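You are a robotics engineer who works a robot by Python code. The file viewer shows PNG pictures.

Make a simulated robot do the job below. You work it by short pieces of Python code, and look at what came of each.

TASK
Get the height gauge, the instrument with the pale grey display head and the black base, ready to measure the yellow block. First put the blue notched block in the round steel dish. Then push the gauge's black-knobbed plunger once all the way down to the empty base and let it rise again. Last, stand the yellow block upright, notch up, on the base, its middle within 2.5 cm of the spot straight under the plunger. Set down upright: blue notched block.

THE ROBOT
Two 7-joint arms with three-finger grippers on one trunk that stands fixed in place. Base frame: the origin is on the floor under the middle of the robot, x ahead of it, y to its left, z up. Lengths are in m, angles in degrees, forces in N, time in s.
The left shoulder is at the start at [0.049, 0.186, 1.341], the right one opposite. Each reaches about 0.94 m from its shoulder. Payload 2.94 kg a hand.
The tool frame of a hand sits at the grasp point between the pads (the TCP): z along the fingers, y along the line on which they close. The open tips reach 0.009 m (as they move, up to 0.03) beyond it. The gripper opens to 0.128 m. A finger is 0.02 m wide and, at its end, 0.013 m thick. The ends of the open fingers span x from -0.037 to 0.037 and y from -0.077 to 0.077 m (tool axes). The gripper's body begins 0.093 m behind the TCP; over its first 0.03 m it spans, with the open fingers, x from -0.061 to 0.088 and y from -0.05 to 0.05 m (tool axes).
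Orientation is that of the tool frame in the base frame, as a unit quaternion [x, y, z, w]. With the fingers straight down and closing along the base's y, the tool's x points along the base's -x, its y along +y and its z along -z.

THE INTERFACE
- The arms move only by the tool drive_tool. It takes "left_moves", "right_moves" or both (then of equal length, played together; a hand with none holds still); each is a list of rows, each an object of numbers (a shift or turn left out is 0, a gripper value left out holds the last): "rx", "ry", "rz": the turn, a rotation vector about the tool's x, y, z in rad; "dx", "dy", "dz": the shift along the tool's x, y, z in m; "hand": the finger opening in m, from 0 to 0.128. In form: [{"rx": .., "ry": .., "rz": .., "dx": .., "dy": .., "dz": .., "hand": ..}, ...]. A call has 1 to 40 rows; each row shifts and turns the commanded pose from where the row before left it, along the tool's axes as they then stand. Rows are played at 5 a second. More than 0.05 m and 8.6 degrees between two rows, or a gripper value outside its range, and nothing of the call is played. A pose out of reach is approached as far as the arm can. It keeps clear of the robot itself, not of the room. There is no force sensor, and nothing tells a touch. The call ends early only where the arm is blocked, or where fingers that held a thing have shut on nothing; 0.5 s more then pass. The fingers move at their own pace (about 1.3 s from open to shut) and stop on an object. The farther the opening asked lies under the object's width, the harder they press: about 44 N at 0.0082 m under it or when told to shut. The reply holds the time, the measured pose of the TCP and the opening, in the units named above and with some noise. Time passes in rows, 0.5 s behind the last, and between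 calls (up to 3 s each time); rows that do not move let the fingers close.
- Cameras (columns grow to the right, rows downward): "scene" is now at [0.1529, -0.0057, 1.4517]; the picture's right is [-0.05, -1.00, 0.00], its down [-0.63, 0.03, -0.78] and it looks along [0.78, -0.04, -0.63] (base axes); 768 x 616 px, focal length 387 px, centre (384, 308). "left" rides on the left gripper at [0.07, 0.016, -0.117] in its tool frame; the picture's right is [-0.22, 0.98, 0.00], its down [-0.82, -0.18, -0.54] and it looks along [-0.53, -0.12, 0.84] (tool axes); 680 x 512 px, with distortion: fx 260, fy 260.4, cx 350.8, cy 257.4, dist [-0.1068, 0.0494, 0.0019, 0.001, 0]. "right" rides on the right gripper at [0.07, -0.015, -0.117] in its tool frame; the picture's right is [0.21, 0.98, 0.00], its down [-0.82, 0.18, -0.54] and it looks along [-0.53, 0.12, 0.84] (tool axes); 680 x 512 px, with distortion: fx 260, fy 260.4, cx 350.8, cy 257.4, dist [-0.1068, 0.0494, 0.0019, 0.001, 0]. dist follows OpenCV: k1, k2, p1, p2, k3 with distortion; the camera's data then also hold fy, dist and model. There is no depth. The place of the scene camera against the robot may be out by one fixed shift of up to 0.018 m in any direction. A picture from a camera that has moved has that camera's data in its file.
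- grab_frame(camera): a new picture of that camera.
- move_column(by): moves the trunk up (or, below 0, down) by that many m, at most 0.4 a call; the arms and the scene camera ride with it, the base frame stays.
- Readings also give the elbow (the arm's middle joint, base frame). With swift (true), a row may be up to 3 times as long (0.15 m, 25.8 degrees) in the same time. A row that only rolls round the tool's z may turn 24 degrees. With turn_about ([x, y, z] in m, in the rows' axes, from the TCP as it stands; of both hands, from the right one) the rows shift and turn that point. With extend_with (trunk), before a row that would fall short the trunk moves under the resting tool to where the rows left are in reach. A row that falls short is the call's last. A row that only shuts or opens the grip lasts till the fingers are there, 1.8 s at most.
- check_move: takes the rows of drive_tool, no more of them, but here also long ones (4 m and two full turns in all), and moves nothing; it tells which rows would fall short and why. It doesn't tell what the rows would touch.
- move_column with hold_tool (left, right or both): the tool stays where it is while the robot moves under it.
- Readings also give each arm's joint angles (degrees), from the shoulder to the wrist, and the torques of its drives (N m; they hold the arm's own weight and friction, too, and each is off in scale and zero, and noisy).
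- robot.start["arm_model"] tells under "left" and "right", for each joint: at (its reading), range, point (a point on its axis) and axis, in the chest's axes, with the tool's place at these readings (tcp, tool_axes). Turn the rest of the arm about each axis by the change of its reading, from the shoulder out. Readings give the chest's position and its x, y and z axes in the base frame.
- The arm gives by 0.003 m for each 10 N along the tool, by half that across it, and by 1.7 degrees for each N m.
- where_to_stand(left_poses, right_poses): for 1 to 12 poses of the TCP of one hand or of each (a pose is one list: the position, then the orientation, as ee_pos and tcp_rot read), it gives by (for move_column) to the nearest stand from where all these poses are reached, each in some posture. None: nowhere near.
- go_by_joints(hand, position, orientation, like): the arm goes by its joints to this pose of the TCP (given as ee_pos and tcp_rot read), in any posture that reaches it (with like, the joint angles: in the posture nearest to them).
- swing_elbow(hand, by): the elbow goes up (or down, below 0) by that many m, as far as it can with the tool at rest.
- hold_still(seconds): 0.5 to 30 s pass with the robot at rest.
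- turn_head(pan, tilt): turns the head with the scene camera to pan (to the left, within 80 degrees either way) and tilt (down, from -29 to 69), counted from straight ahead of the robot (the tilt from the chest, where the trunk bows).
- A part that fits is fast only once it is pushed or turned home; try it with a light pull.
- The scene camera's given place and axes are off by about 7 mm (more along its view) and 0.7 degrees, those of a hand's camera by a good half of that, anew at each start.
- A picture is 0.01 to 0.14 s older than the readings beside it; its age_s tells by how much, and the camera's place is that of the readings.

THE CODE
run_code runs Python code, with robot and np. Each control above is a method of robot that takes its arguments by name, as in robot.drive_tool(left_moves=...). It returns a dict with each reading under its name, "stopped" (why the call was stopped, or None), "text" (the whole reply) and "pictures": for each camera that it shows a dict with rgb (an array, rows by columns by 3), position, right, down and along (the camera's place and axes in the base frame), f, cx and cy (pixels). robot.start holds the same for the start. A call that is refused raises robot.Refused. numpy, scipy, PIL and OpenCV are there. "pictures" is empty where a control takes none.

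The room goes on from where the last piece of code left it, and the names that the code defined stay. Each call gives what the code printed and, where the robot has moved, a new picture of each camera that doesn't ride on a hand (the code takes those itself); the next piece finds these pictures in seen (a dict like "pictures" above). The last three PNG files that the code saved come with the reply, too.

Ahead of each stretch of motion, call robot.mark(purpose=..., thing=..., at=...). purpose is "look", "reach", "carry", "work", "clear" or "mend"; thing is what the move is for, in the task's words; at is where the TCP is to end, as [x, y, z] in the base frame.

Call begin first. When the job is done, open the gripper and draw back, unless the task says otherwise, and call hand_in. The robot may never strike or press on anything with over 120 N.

Request:
begin()

```text
The code runs in /workdir/runs/start0.
clock: 0.0
left_ee_pos: [0.3881, 0.142, 1.5471]
left_tcp_rot: [-0.001, 1.0, 0.0, -0.001]
left_grip_width: 0.1281
left_joint angles: [165.2, 68.4, -101.6, 84.5, -39.3, 115.2, -126.1]
left_joint torques: [14.22, -2.63, 6.29, -5.82, 0.01, 0.14, -0.02]
left_elbow: [0.1985, 0.3671, 1.6186]
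right_ee_pos: [0.3759, -0.1694, 1.5387]
right_tcp_rot: [0.0, 1.0, 0.001, 0.0]
right_grip_width: 0.128
right_joint angles: [167.0, 73.1, -103.7, 88.7, -39.6, 115.2, -127.1]
right_joint torques: [13.26, -4.14, 6.64, -6.51, 0.03, -0.14, -0.09]
right_elbow: [0.1842, -0.3901, 1.6115]
trunk travel left (down, up): [-0.51, 0.037]
chest position: [0.0145, 0.0003, 1.3082]
chest axes: [[0.9647, -0.0002, -0.2635], [0.0002, 1.0, 0.0], [0.2635, 0.0, 0.9647]]
head pan, tilt: [-3.1, 38.8]
at 0 s; pictures: scene
```

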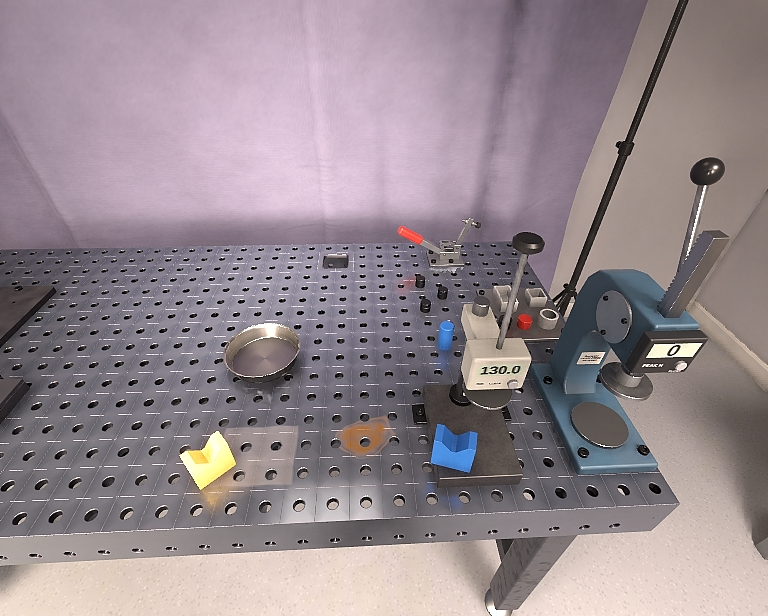

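```python
import json
from PIL import Image
s=robot.start
for k,v in s.items():
    if k not in('pictures',): print(k, v)
print({k:{a:b for a,b in v.items() if a!='rgb'} for k,v in s['pictures'].items()})
P={}
for c in ['scene','left','right']:
    r=robot.grab_frame(camera=c)
    p=r['pictures'][c]; P[c]=p
    print(c,{a:b for a,b in p.items() if a!='rgb'})
    Image.fromarray(p['rgb']).save(f'{c}0.png')
im=Image.fromarray(P['scene']['rgb']).crop((384,200,620,520)).resize((236*4,320*4),Image.LANCZOS); im.save('z.png')
```

```text
stopped None
text clock: 0.0
left_ee_pos: [0.3881, 0.142, 1.5471]
left_tcp_rot: [-0.001, 1.0, 0.0, -0.001]
left_grip_width: 0.1281
left_joint angles: [165.2, 68.4, -101.6, 84.5, -39.3, 115.2, -126.1]
left_joint torques: [14.22, -2.63, 6.29, -5.82, 0.01, 0.14, -0.02]
left_elbow: [0.1985, 0.3671, 1.6186]
right_ee_pos: [0.3759, -0.1694, 1.5387]
right_tcp_rot: [0.0, 1.0, 0.001, 0.0]
right_grip_width: 0.128
right_joint angles: [167.0, 73.1, -103.7, 88.7, -39.6, 115.2, -127.1]
right_joint torques: [13.26, -4.14, 6.64, -6.51, 0.03, -0.14, -0.09]
right_elbow: [0.1842, -0.3901, 1.6115]
trunk travel left (down, up): [-0.51, 0.037]
chest position: [0.0145, 0.0003, 1.3082]
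chest axes: [[0.9647, -0.0002, -0.2635], [0.0002, 1.0, 0.0], [0.2635, 0.0, 0.9647]]
head pan, tilt: [-3.1, 38.8]
clock 0.0
left_ee_pos [0.3881, 0.142, 1.5471]
left_tcp_rot [-0.001, 1.0, 0.0, -0.001]
left_grip_width 0.1281
left_joint angles [165.2, 68.4, -101.6, 84.5, -39.3, 115.2, -126.1]
left_joint torques [14.22, -2.63, 6.29, -5.82, 0.01, 0.14, -0.02]
left_elbow [0.1985, 0.3671, 1.6186]
right_ee_pos [0.3759, -0.1694, 1.5387]
right_tcp_rot [0.0, 1.0, 0.001, 0.0]
right_grip_width 0.128
right_joint angles [167.0, 73.1, -103.7, 88.7, -39.6, 115.2, -127.1]
right_joint torques [13.26, -4.14, 6.64, -6.51, 0.03, -0.14, -0.09]
right_elbow [0.1842, -0.3901, 1.6115]
trunk travel left (down, up) [-0.51, 0.037]
chest position [0.0145, 0.0003, 1.3082]
chest axes [[0.9647, -0.0002, -0.2635], [0.0002, 1.0, 0.0], [0.2635, 0.0, 0.9647]]
head pan, tilt [-3.1, 38.8]
arm_model {'left': {'at': [165.22, 68.4, -101.59, 84.46, -39.27, 115.16, -126.14], 'range': [[-66.0, 170.0], [-23.0, 147.0], [-147.0, 147.0], [2.0, 144.0], [-164.0, 164.0], [-115.0, 115.0], [-172.0, 172.0]], 'point': [[0.02, 0.1256, 0.0], [0.0255, 0.186, 0.0405], [0.043, 0.2478, 0.1289], [0.0959, 0.3673, 0.3498], [0.143, 0.3087, 0.4328], [0.2349, 0.1416, 0.5587], [0.2494, 0.1416, 0.5056]], 'axis': [[0.0, -0.9553, -0.2955], [-0.9669, -0.0754, 0.2437], [-0.1598, -0.5657, -0.809], [0.9073, 0.2388, -0.3462], [-0.4026, 0.731, -0.5509], [0.7793, 0.5895, 0.2126], [-0.2635, 0.0003, 0.9647]], 'slides': [False, False, False, False, False, False, False], 'tcp': [0.2976, 0.1416, 0.3291], 'tool_axes': [[-0.9647, 0.0003, -0.2635], [0.0004, 1.0, -0.0002], [0.2635, -0.0003, -0.9647]]}, 'right': {'at': [167.03, 73.08, -103.74, 88.65, -39.57, 115.16, -127.1], 'range': [[-66.0, 170.0], [-23.0, 147.0], [-147.0, 147.0], [2.0, 144.0], [-164.0, 164.0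], [-115.0, 115.0], [-172.0, 172.0]], 'point': [[0.02, -0.1256, 0.0], [0.0249, -0.186, 0.0407], [0.0386, -0.2548, 0.1244], [0.0835, -0.3922, 0.3365], [0.1318, -0.3348, 0.4198], [0.2266, -0.1701, 0.5465], [0.241, -0.17, 0.4935]], 'axis': [[0.0, -0.9553, 0.2955], [0.9745, -0.0663, -0.2144], [0.1258, -0.6296, 0.7667], [-0.9025, 0.2483, 0.352], [0.4148, 0.7212, 0.5548], [-0.7696, 0.6034, -0.2089], [0.263, 0.0015, -0.9648]], 'slides': [False, False, False, False, False, False, False], 'tcp': [0.2891, -0.1697, 0.3169], 'tool_axes': [[-0.9648, 0.0001, -0.263], [-0.0003, 1.0, 0.0014], [0.263, 0.0015, -0.9648]]}}
{'scene': {'position': array([ 0.1529, -0.0057,  1.4517]), 'right': array([-0.0535, -0.9986,  0.    ]), 'down': array([-0.6254,  0.0335, -0.7796]), 'along': array([ 0.7785, -0.0417, -0.6263]), 'f': 386.8, 'cx': 384.0, 'cy': 308.0, 'age_s': 0.04}, 'right': {'position': array([ 0.308 , -0.186 ,  1.6554]), 'right': array([-0.2142,  0.9768,  0.0016]), 'down': array([0.8214, 0.1793, 0.5414]), 'along': array([ 0.5286,  0.1173, -0.8408]), 'f': 260.0, 'cx': 350.8, 'cy': 257.4, 'fy': 260.4, 'dist': array([-0.1068,  0.0494,  0.0019,  0.001 ,  0.    ]), 'model': 'radial', 'age_s': 0.032}, 'left': {'position': array([0.3181, 0.1565, 1.6636]), 'right': array([2.170e-01, 9.762e-01, 5.000e-04]), 'down': array([ 0.8206, -0.1827,  0.5415]), 'along': array([ 0.5287, -0.1171, -0.8407]), 'f': 260.0, 'cx': 350.8, 'cy': 257.4, 'fy': 260.4, 'dist': array([-0.1068,  0.0494,  0.0019,  0.001 ,  0.    ]), 'model': 'radial', 'age_s': 0.043}}
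scene {'position': array([ 0.1529, -0.0057,  1.4517]), 'right': array([-0.0535, -0.9986,  0.    ]), 'down': array([-0.6254,  0.0335, -0.7796]), 'along': array([ 0.7785, -0.0417, -0.6263]), 'f': 386.8, 'cx': 384.0, 'cy': 308.0, 'age_s': 0.04}
left {'position': array([0.3181, 0.1565, 1.6636]), 'right': array([2.170e-01, 9.762e-01, 5.000e-04]), 'down': array([ 0.8206, -0.1827,  0.5415]), 'along': array([ 0.5287, -0.1171, -0.8407]), 'f': 260.0, 'cx': 350.8, 'cy': 257.4, 'fy': 260.4, 'dist': array([-0.1068,  0.0494,  0.0019,  0.001 ,  0.    ]), 'model': 'radial', 'age_s': 0.043}
right {'position': array([ 0.308 , -0.186 ,  1.6554]), 'right': array([-0.2142,  0.9768,  0.0016]), 'down': array([0.8214, 0.1793, 0.5414]), 'along': array([ 0.5286,  0.1173, -0.8408]), 'f': 260.0, 'cx': 350.8, 'cy': 257.4, 'fy': 260.4, 'dist': array([-0.1068,  0.0494,  0.0019,  0.001 ,  0.    ]), 'model': 'radial', 'age_s': 0.032}
at 0 s; pictures: left0.png, right0.png, z.png
```

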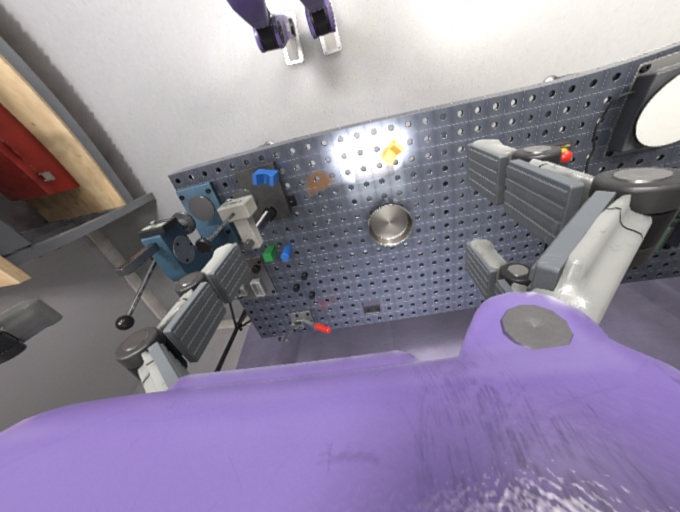

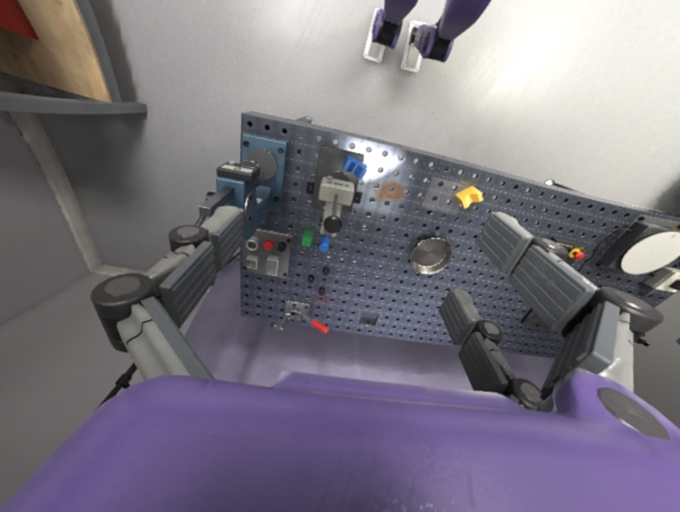

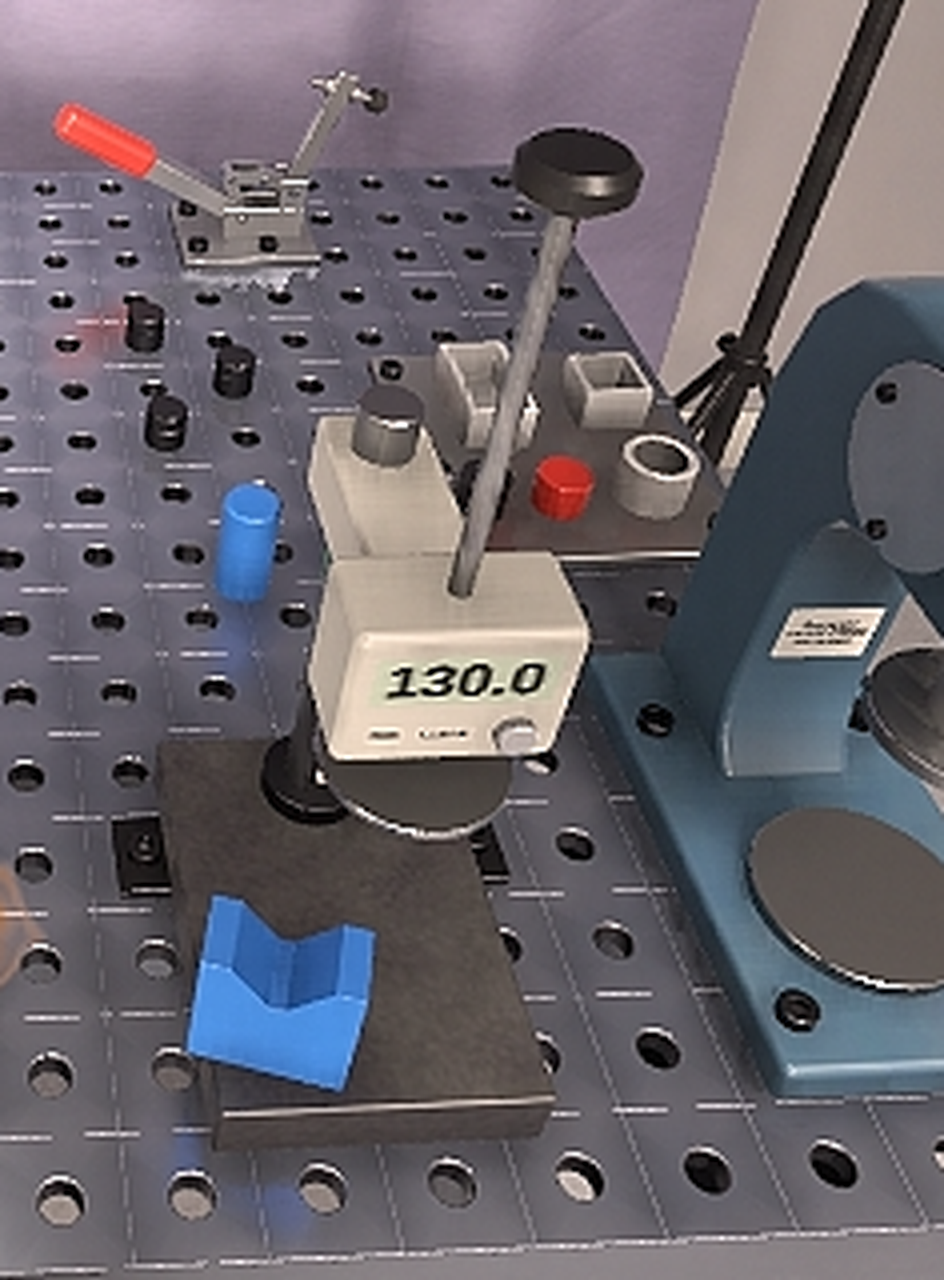

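```python
import cv2
from scipy.spatial.transform import Rotation as Rot
from PIL import ImageDraw
def ray(p,u,v):
    if 'dist' in p:
        K=np.array([[p['f'],0,p['cx']],[0,p['fy'],p['cy']],[0,0,1.]])
        x,y=cv2.undistortPointsIter(np.array([[[u,v]]],float),K,np.array(p['dist'],float),None,None,(cv2.TERM_CRITERIA_COUNT|cv2.TERM_CRITERIA_EPS,100,1e-9))[0,0]
    else:
        x=(u-p['cx'])/p['f']; y=(v-p['cy'])/p['f']
    d=np.array(p['along'])+x*np.array(p['right'])+y*np.array(p['down'])
    return np.array(p['position']),d/np.linalg.norm(d)
def proj(p,X):
    X=np.atleast_2d(X)-np.array(p['position'])
    x=X@p['right']/(X@p['along']); y=X@p['down']/(X@p['along'])
    if 'dist' in p:
        k1,k2,p1,p2,k3=p['dist']; r2=x*x+y*y
        f=1+k1*r2+k2*r2**2+k3*r2**3
        x,y=x*f+2*p1*x*y+p2*(r2+2*x*x), y*f+p1*(r2+2*y*y)+2*p2*x*y
    return np.stack([x*p['f']+p['cx'],y*p.get('fy',p['f'])+p['cy']],1)
def atz(p,u,v,z):
    o,d=ray(p,u,v); return o+d*(z-o[2])/d[2]
def tri(obs):
    A=np.zeros((3,3));b=np.zeros(3)
    for p,u,v in obs:
        o,d=ray(p,u,v); M=np.eye(3)-np.outer(d,d); A+=M;b+=M@o
    X=np.linalg.solve(A,b)
    return X,[np.round(proj(p,X)[0]-[u,v],1) for p,u,v in obs]
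def zoom(p,box,k,name,pts=None,step=10):
    x0,y0,x1,y1=box
    im=Image.fromarray(p['rgb']).crop(box).resize(((x1-x0)*k,(y1-y0)*k),Image.BICUBIC)
    d=ImageDraw.Draw(im)
    for x in range((x0+step-1)//step*step,x1,step):
        d.line([((x-x0+.5)*k,0),((x-x0+.5)*k,8)],fill=(255,255,0)); d.text(((x-x0+.5)*k+2,8),str(x),fill=(255,255,0))
    for y in range((y0+step-1)//step*step,y1,step):
        d.line([(0,(y-y0+.5)*k),(8,(y-y0+.5)*k)],fill=(255,255,0)); d.text((10,(y-y0+.5)*k-5),str(y),fill=(255,255,0))
    if pts is not None:
        for u,v in pts:
            a,b=(u-x0+.5)*k,(v-y0+.5)*k
            d.ellipse([a-2,b-2,a+2,b+2],fill=(255,0,0))
    im.save(name); return im
zoom(P['scene'],(150,300,330,510),6,'a.png')
zoom(P['right'],(290,130,500,290),6,'b.png')
zoom(P['left'],(190,120,430,290),5,'c.png')
```

```text
at 0 s; pictures: a.png, b.png, c.png
```

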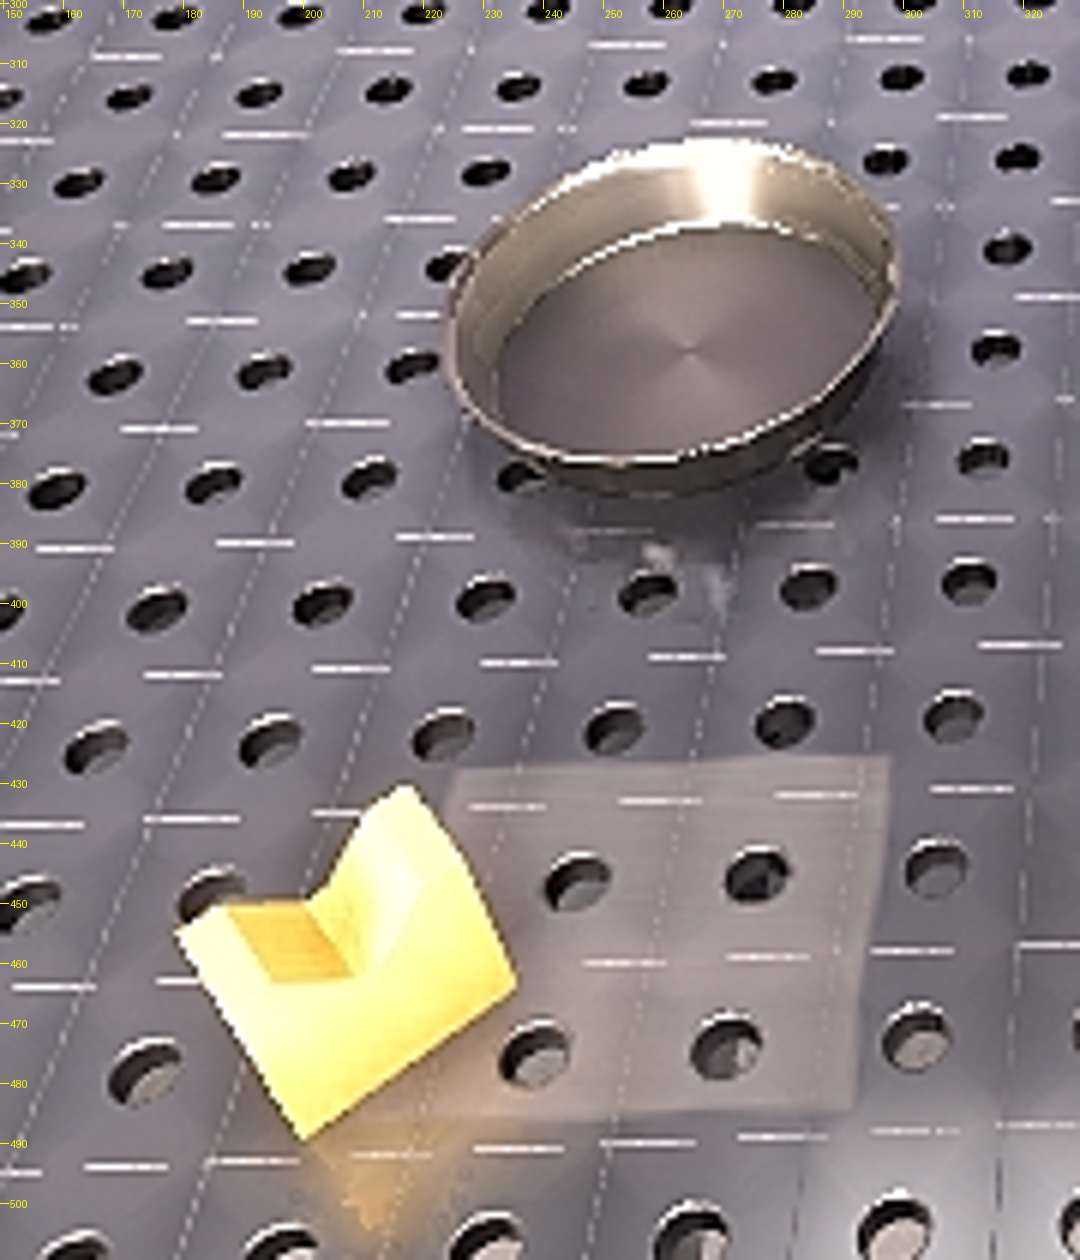

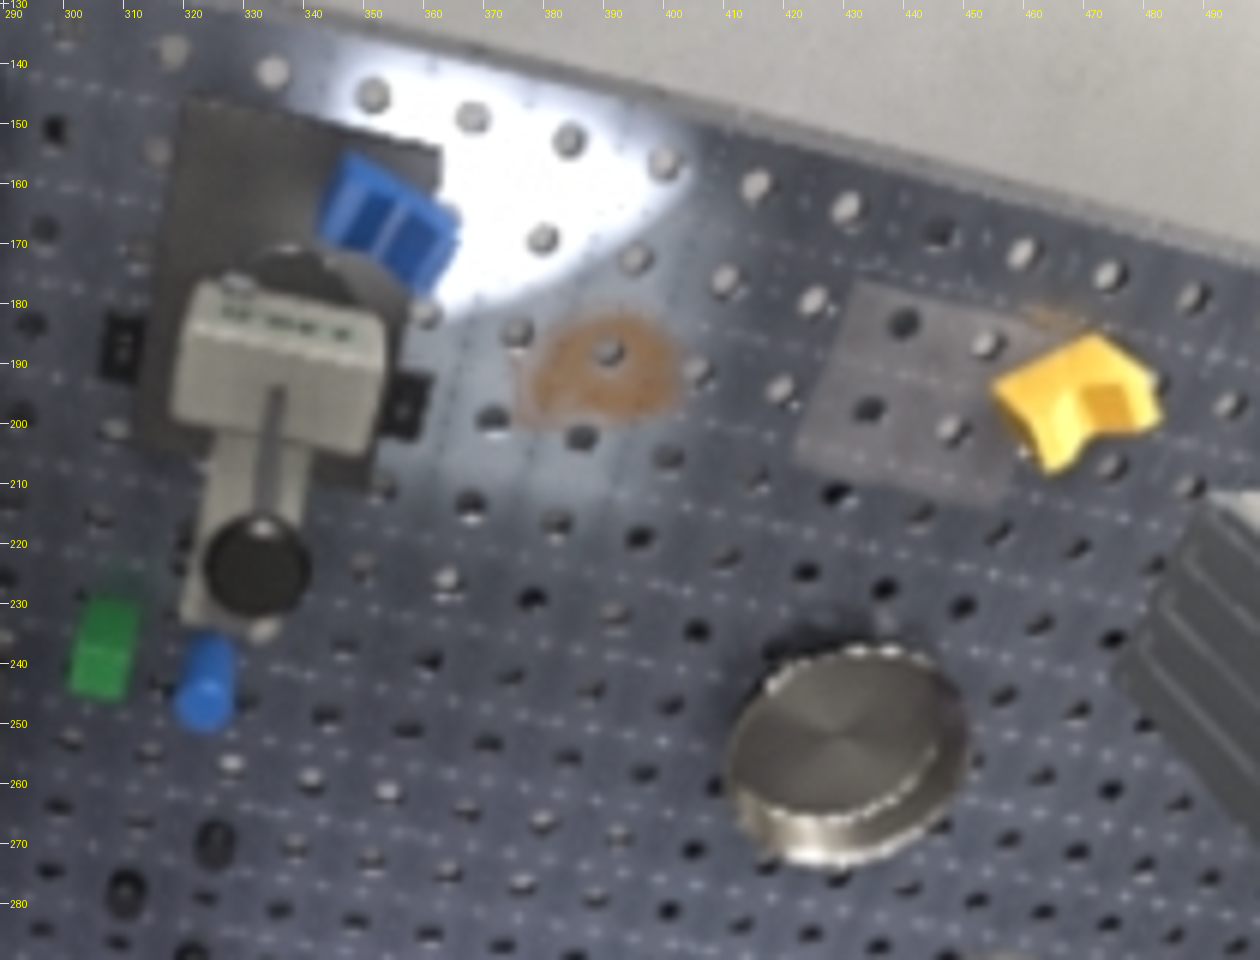

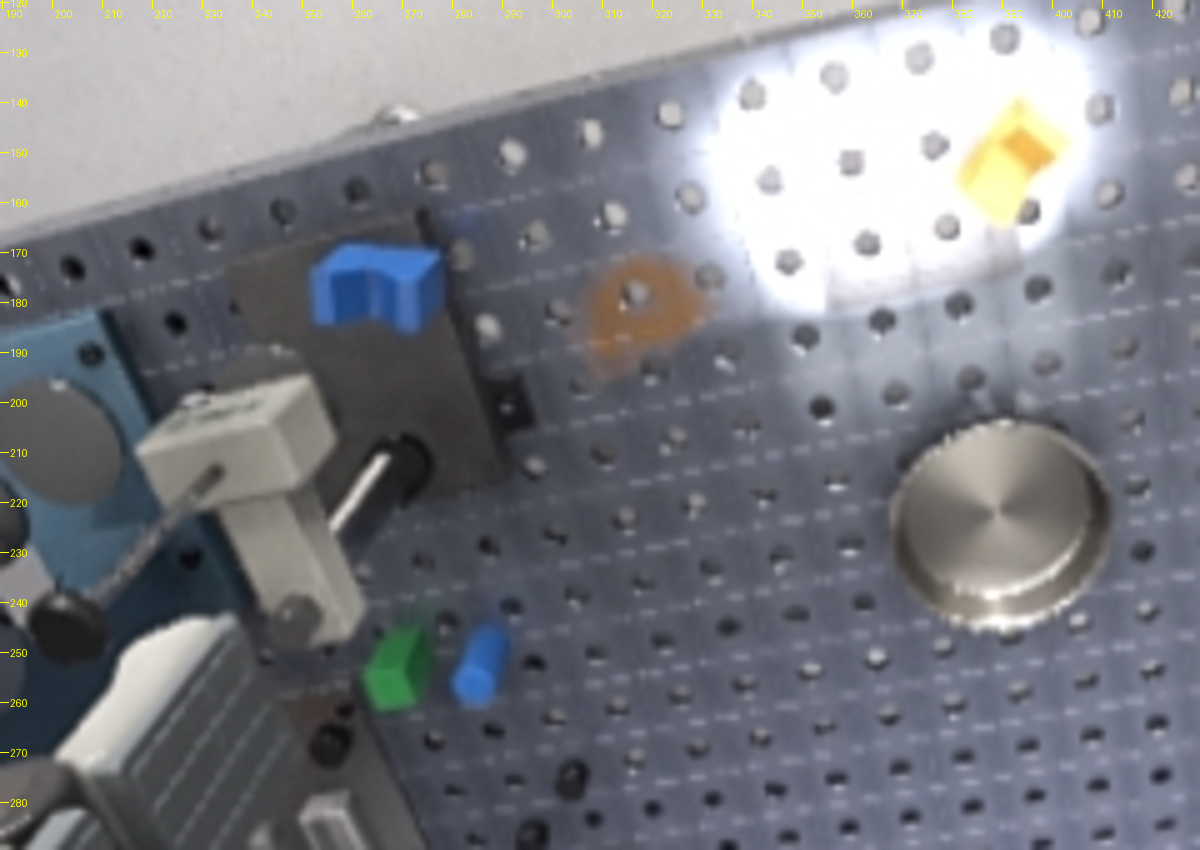

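```python
S,L,R=P['scene'],P['left'],P['right']
def zz(box,k,a,b): return (box[0]+a/k-.5, box[1]+b/k-.5)
sa=lambda a,b:zz((150,300),6,a,b)
rb=lambda a,b:zz((290,130),6,a,b)
lc=lambda a,b:zz((190,120),5,a,b)
sz=lambda a,b:zz((384,200),4,a,b)
print('dish c',tri([(S,*sa(689,350)),(R,*rb(836,738)),(L,*lc(998,512))]))
print('dish c LR',tri([(R,*rb(836,738)),(L,*lc(998,512))]))
print('knob',tri([(S,*sz(578,155)),(R,*rb(258,572)),(L,*lc(66,632))]))
print('rod in head',tri([(S,*sz(461,592)),(R,*rb(277,389)),(L,*lc(218,468))]))
print('base front right top',tri([(S,*sz(552,1098)),(R,*rb(183,95)),(L,*lc(222,262))]))
print('base front left top',tri([(S,*sz(219,1111)),(R,*rb(441,147)),(L,*lc(416,210))]))
print('blue cyl top',tri([(S,*sz(251,503)),(R,*rb(203,704)),(L,*lc(474,687))]))
zoom(S,(405,375,535,495),9,'a.png')
zoom(R,(305,135,375,240),11,'b.png')
zoom(L,(225,155,300,230),14,'c.png')
```

```text
dish c (array([0.71588316, 0.20104779, 0.87166097]), [array([4.3, 2.4]), array([ 3. , -0.6]), array([0.2, 2.6])])
dish c LR (array([0.72666461, 0.20293842, 0.84565039]), [array([ 0.5, -1.8]), array([0.2, 2. ])])
knob (array([ 0.4963486 , -0.17173747,  1.25650747]), [array([-0.2,  3.2]), array([ 2.2, -2.3]), array([-1.1,  4.1])])
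rod in head (array([ 0.49795268, -0.17324159,  1.09848235]), [array([1.1, 2.5]), array([ 2. , -1.8]), array([-0.2,  3.5])])
base front right top (array([ 0.44265608, -0.23855147,  0.87408349]), [array([3.1, 3.3]), array([ 2.2, -1.3]), array([0.4, 3.4])])
base front left top (array([ 0.44243983, -0.11059744,  0.87332942]), [array([4.1, 4.7]), array([ 2.9, -0.4]), array([0.1, 3.5])])
blue cyl top (array([ 0.74600092, -0.17327711,  0.91718969]), [array([3. , 2.1]), array([ 2.4, -0.9]), array([0.2, 2.6])])
at 0 s; pictures: a.png, b.png, c.png
```

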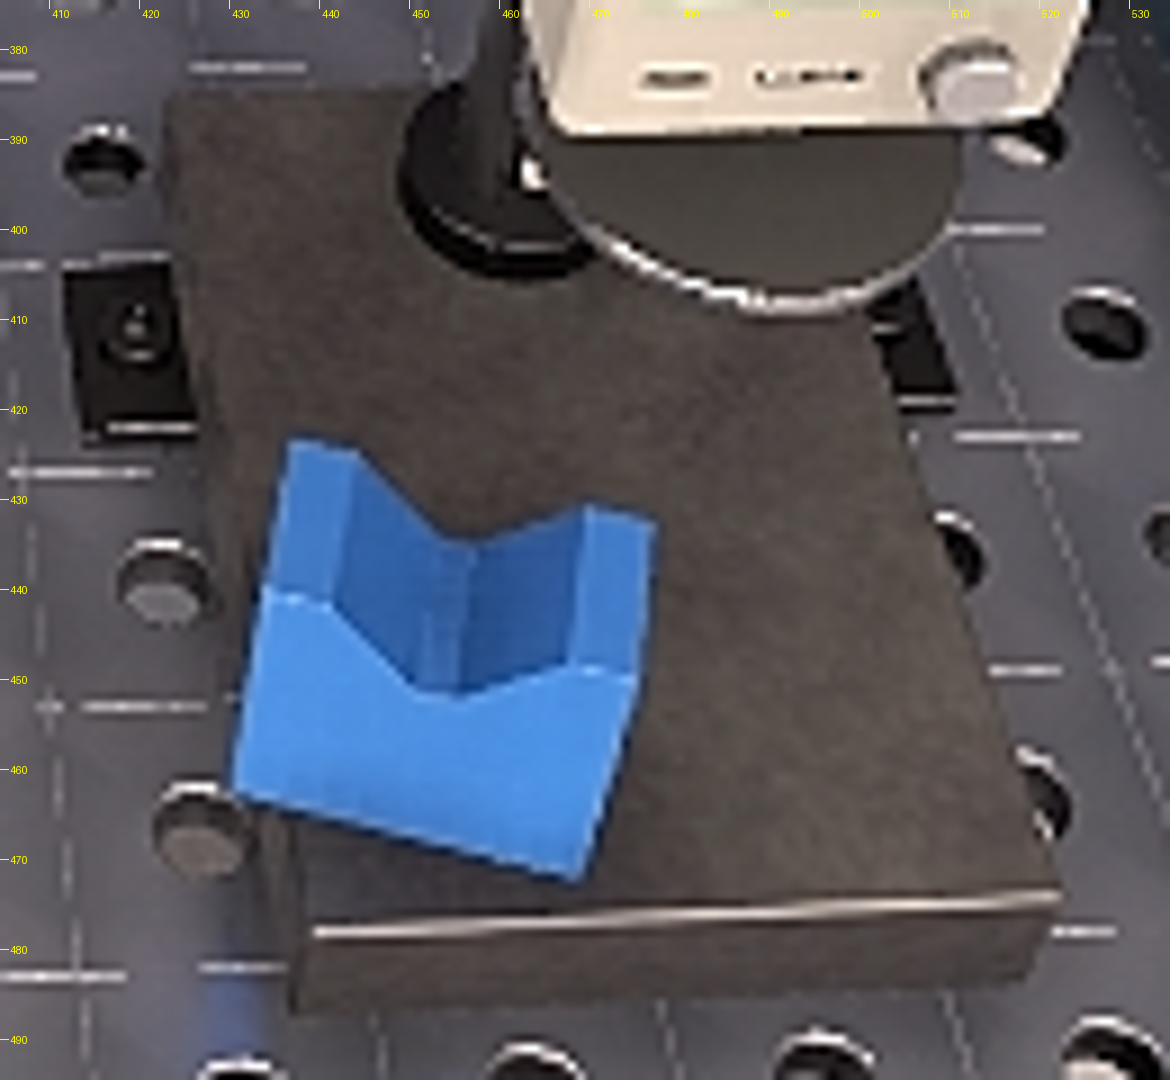

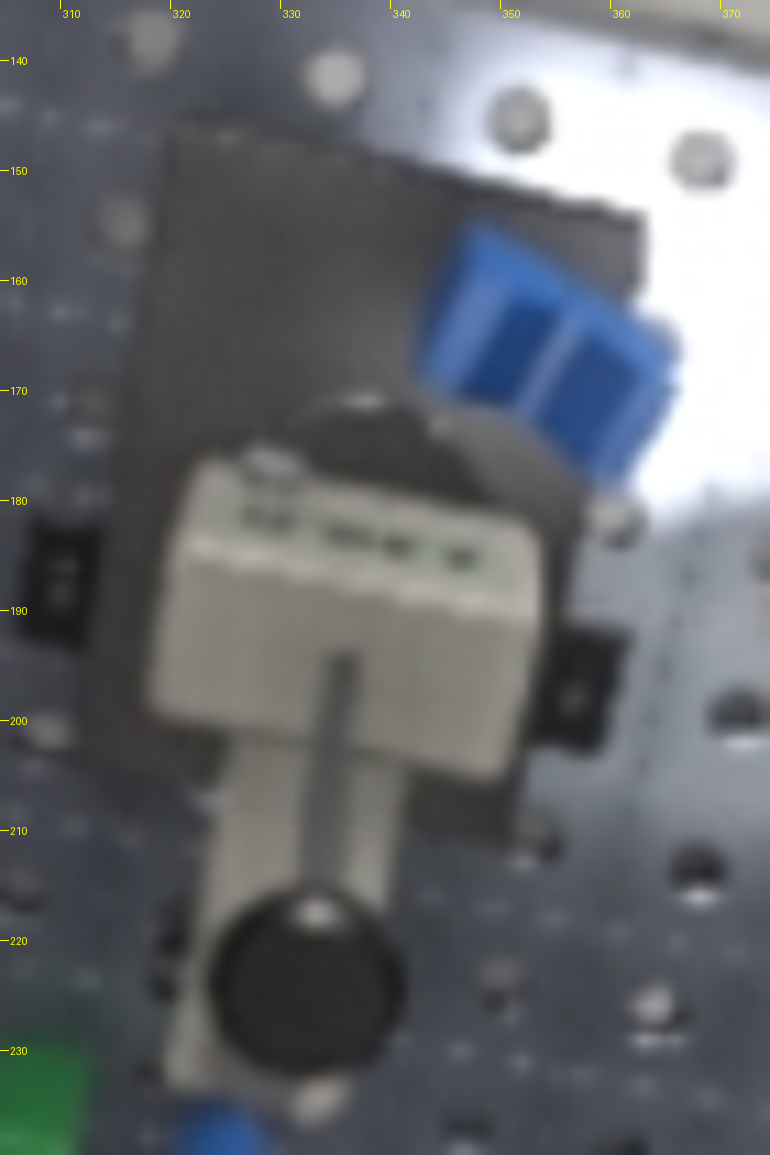

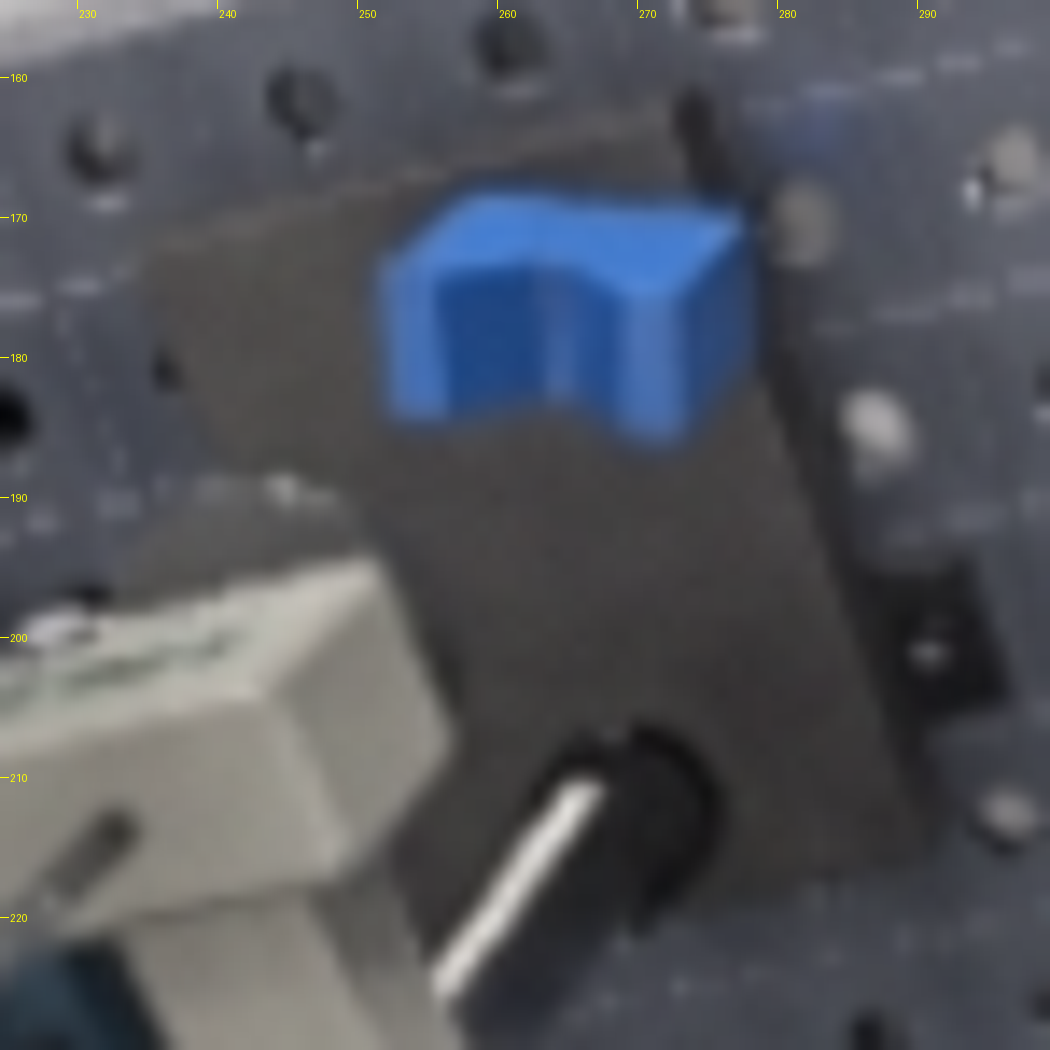

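```python
def rect(p,z,xr=(0.33,1.1),yr=(-0.55,0.55),res=0.001):
    xs=np.arange(xr[1],xr[0],-res); ys=np.arange(yr[1],yr[0],-res)
    X,Y=np.meshgrid(xs,ys,indexing='ij')
    uv=proj(p,np.stack([X.ravel(),Y.ravel(),np.full(X.size,z)],1)).astype(np.float32)
    return cv2.remap(p['rgb'],uv[:,0].reshape(X.shape),uv[:,1].reshape(X.shape),cv2.INTER_CUBIC)
for p,n in((S,'a'),(R,'b'),(L,'c')):
    im=Image.fromarray(rect(p,0.853)); d=ImageDraw.Draw(im)
    for y in np.arange(-0.5,0.55,0.1): d.text(((0.55-y)*1000,0),f'|{y:.1f}',fill=(255,255,0))
    for x in np.arange(0.4,1.1,0.1): d.text((0,(1.1-x)*1000-5),f'-{x:.1f}',fill=(255,255,0))
    im.save(n+'.png')
```

```text
at 0 s; pictures: a.png, b.png, c.png
```

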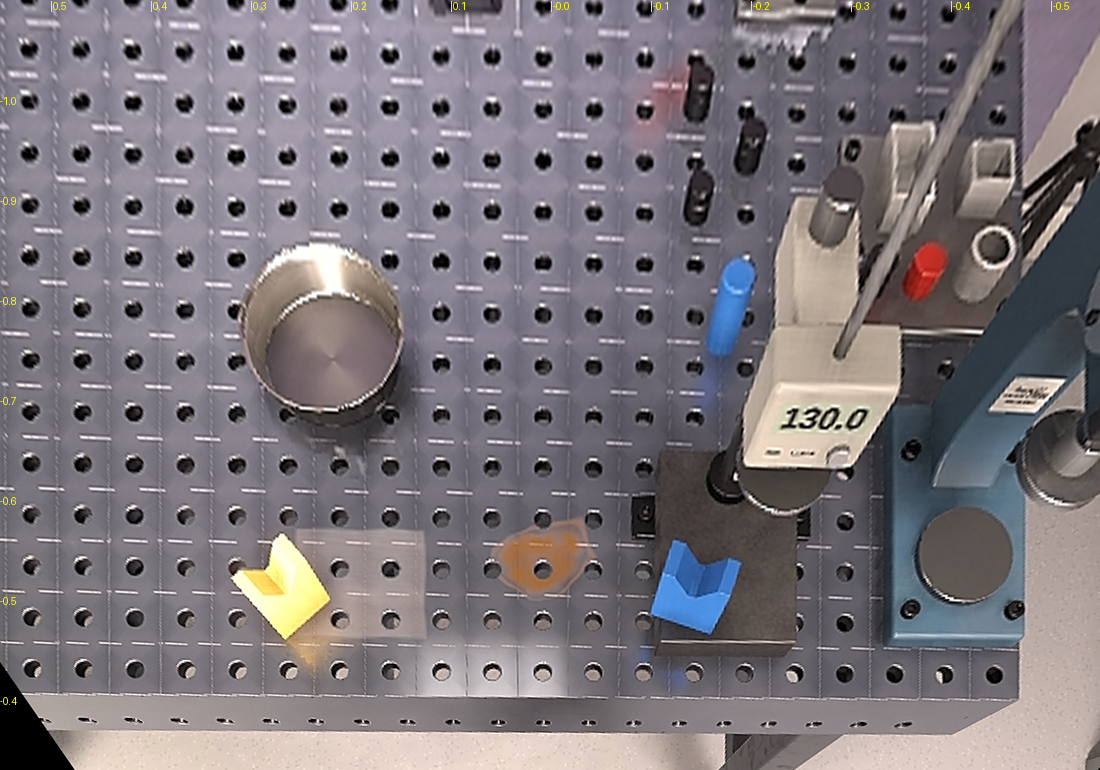

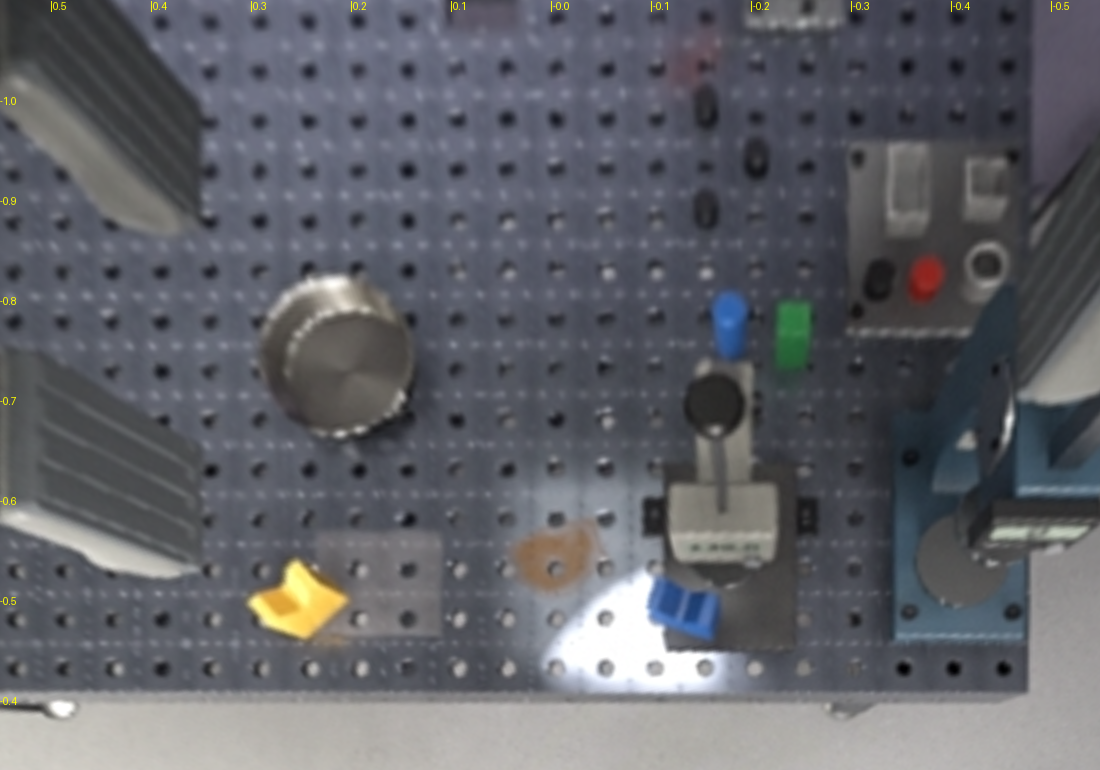

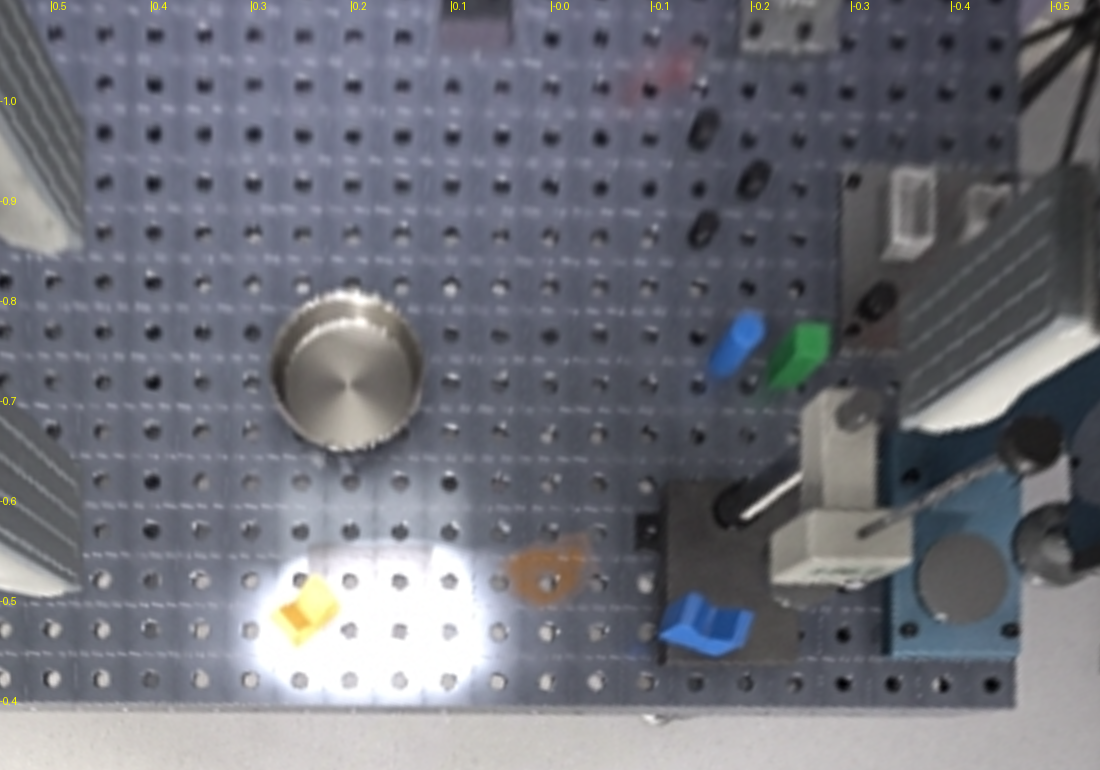

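```python
from scipy.optimize import least_squares
def ringmap(img,r=8):
    g=cv2.GaussianBlur(cv2.cvtColor(img,cv2.COLOR_RGB2GRAY).astype(np.float32),(0,0),1.0)
    gx=cv2.Sobel(g,cv2.CV_32F,1,0); gy=cv2.Sobel(g,cv2.CV_32F,0,1)
    acc=np.zeros_like(g)
    for a in np.linspace(0,2*np.pi,32,endpoint=False):
        c,s_=np.cos(a),np.sin(a)
        m=np.sqrt(np.abs(gx*c+gy*s_))
        acc+=cv2.warpAffine(m,np.float32([[1,0,-r*c],[0,1,-r*s_]]),g.shape[::-1])
    return acc/32
seeds={'S':[((0,10),(31,669)),((0,-9),(994,674)),((12,10),(29,49)),((12,-9),(1000,65)),((2,0),(542,569))],
 'R':[((0,10),(64,669)),((0,-9),(1003,668)),((12,7),(209,71)),((12,-9),(1008,66)),((2,0),(556,568))],
 'L':[((0,10),(52,679)),((0,-9),(991,684)),((12,9),(105,84)),((12,-9),(995,92)),((2,0),(548,582))]}
cams={'S':S,'R':R,'L':L}; holes={}
for n,f in zip('SRL','abc'):
    p=cams[n]; img=rect(p,0.853); acc=ringmap(img)
    H,_=cv2.findHomography(np.float32([a for a,b in seeds[n]]),np.float32([b for a,b in seeds[n]]))
    out=[];im=Image.fromarray(img);d=ImageDraw.Draw(im)
    for i in range(0,13):
        for j in range(-9,11):
            u,v=cv2.perspectiveTransform(np.float32([[[i,j]]]),H)[0,0]; u0,v0=int(round(u)),int(round(v))
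            w=acc[v0-5:v0+6,u0-5:u0+6]; b,a=np.unravel_index(w.argmax(),w.shape)
            if max(abs(a-5),abs(b-5))>2 or w.max()<5.5: continue
            da=0.5*(w[b,a-1]-w[b,a+1])/(w[b,a-1]-2*w[b,a]+w[b,a+1]); db=0.5*(w[b-1,a]-w[b+1,a])/(w[b-1,a]-2*w[b,a]+w[b+1,a])
            uu,vv=u0-5+a+da,v0-5+b+db
            d.ellipse([uu-2,vv-2,uu+2,vv+2],fill=(255,0,0))
            out.append((i,j,*proj(p,[1.1-vv*.001,0.55-uu*.001,0.853])[0]))
    holes[n]=np.array(out); im.save(f+'.png'); print(n,len(out))
def adj(p,e):
    # e: shift in camera axes (3), rotation in camera axes (3)
    A=np.stack([p['right'],p['down'],p['along']],1); U,_,Vt=np.linalg.svd(A);A=U@Vt
    q=dict(p); q['position']=np.array(p['position'])+A@e[:3]
    B=A@Rot.from_rotvec(e[3:6]).as_matrix(); q['right'],q['down'],q['along']=B.T
    return q
def gridpts(t,ij):
    c,s_=np.cos(t[3]),np.sin(t[3]); a=ij[:,0]*t[4]; b=ij[:,1]*t[4]
    return np.stack([t[0]+c*a-s_*b,t[1]+s_*a+c*b,np.full(len(a),t[2])],1)
sig={'S':np.array([.008,.008,.011,*[np.radians(.5)]*3]),'R':np.array([.0025,.0025,.004,*[np.radians(.33)]*3])};sig['L']=sig['R']
def res(x,pw=1e-5):
    r=[(x[4:5]-0.05)/pw]
    for k,n in enumerate('SRL'):
        e=x[5+6*k:11+6*k]; h=holes[n]
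        d=((proj(adj(cams[n],e),gridpts(x[:5],h[:,:2]))-h[:,2:])/0.5).ravel()
        r+= [np.sign(d)*np.sqrt(2*(np.sqrt(1+d*d)-1)), e/sig[n]]
    return np.concatenate(r)
for pw in (1e-2,1e-5):
    sol=least_squares(res,np.r_[0.425,0,0.853,0,0.05,np.zeros(18)],x_scale=0.01,args=(pw,))
    x=sol.x; print(np.round(x[:5],4), np.round(np.sqrt(np.diag(np.linalg.inv(sol.jac.T@sol.jac)))[:5],4))
    for k,n in enumerate('SRL'):
        e=x[5+6*k:11+6*k]; h=holes[n]
        print(n,np.round(e[:3],4),np.round(np.degrees(e[3:]),2),np.std(proj(adj(cams[n],e),gridpts(x[:5],h[:,:2]))-h[:,2:],0))
E={n:x[5+6*k:11+6*k] for k,n in enumerate('SRL')}; T=x[:5]
S1,R1,L1=[adj(cams[n],E[n]) for n in 'SRL']
```

```text
S 192
R 127
L 142
[ 4.211e-01  3.000e-04  8.604e-01 -1.400e-03  4.920e-02] [0.0025 0.002  0.009  0.0036 0.0005]
S [0.0009 0.0025 0.0085] [-0.39  0.38 -0.49] [0.19490948 0.15103929]
R [ 0.001  -0.003  -0.0012] [0.29 0.54 0.33] [0.24806319 0.24272249]
L [0.0003 0.0033 0.0001] [-0.07 -0.06 -0.36] [0.28886714 0.26327992]
[ 4.229e-01  6.000e-04  8.472e-01 -1.400e-03  5.000e-02] [0.0023 0.002  0.0026 0.0036 0.    ]
S [0.0009 0.0067 0.0085] [-0.4   0.37 -0.49] [0.19501547 0.15092116]
R [-0.001  -0.0033 -0.002 ] [0.3  0.5  0.31] [0.24805972 0.24501015]
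L [ 0.0024  0.0032 -0.0006] [-0.06 -0.02 -0.35] [0.29027565 0.26356233]
at 0 s; pictures: a.png, b.png, c.png
```

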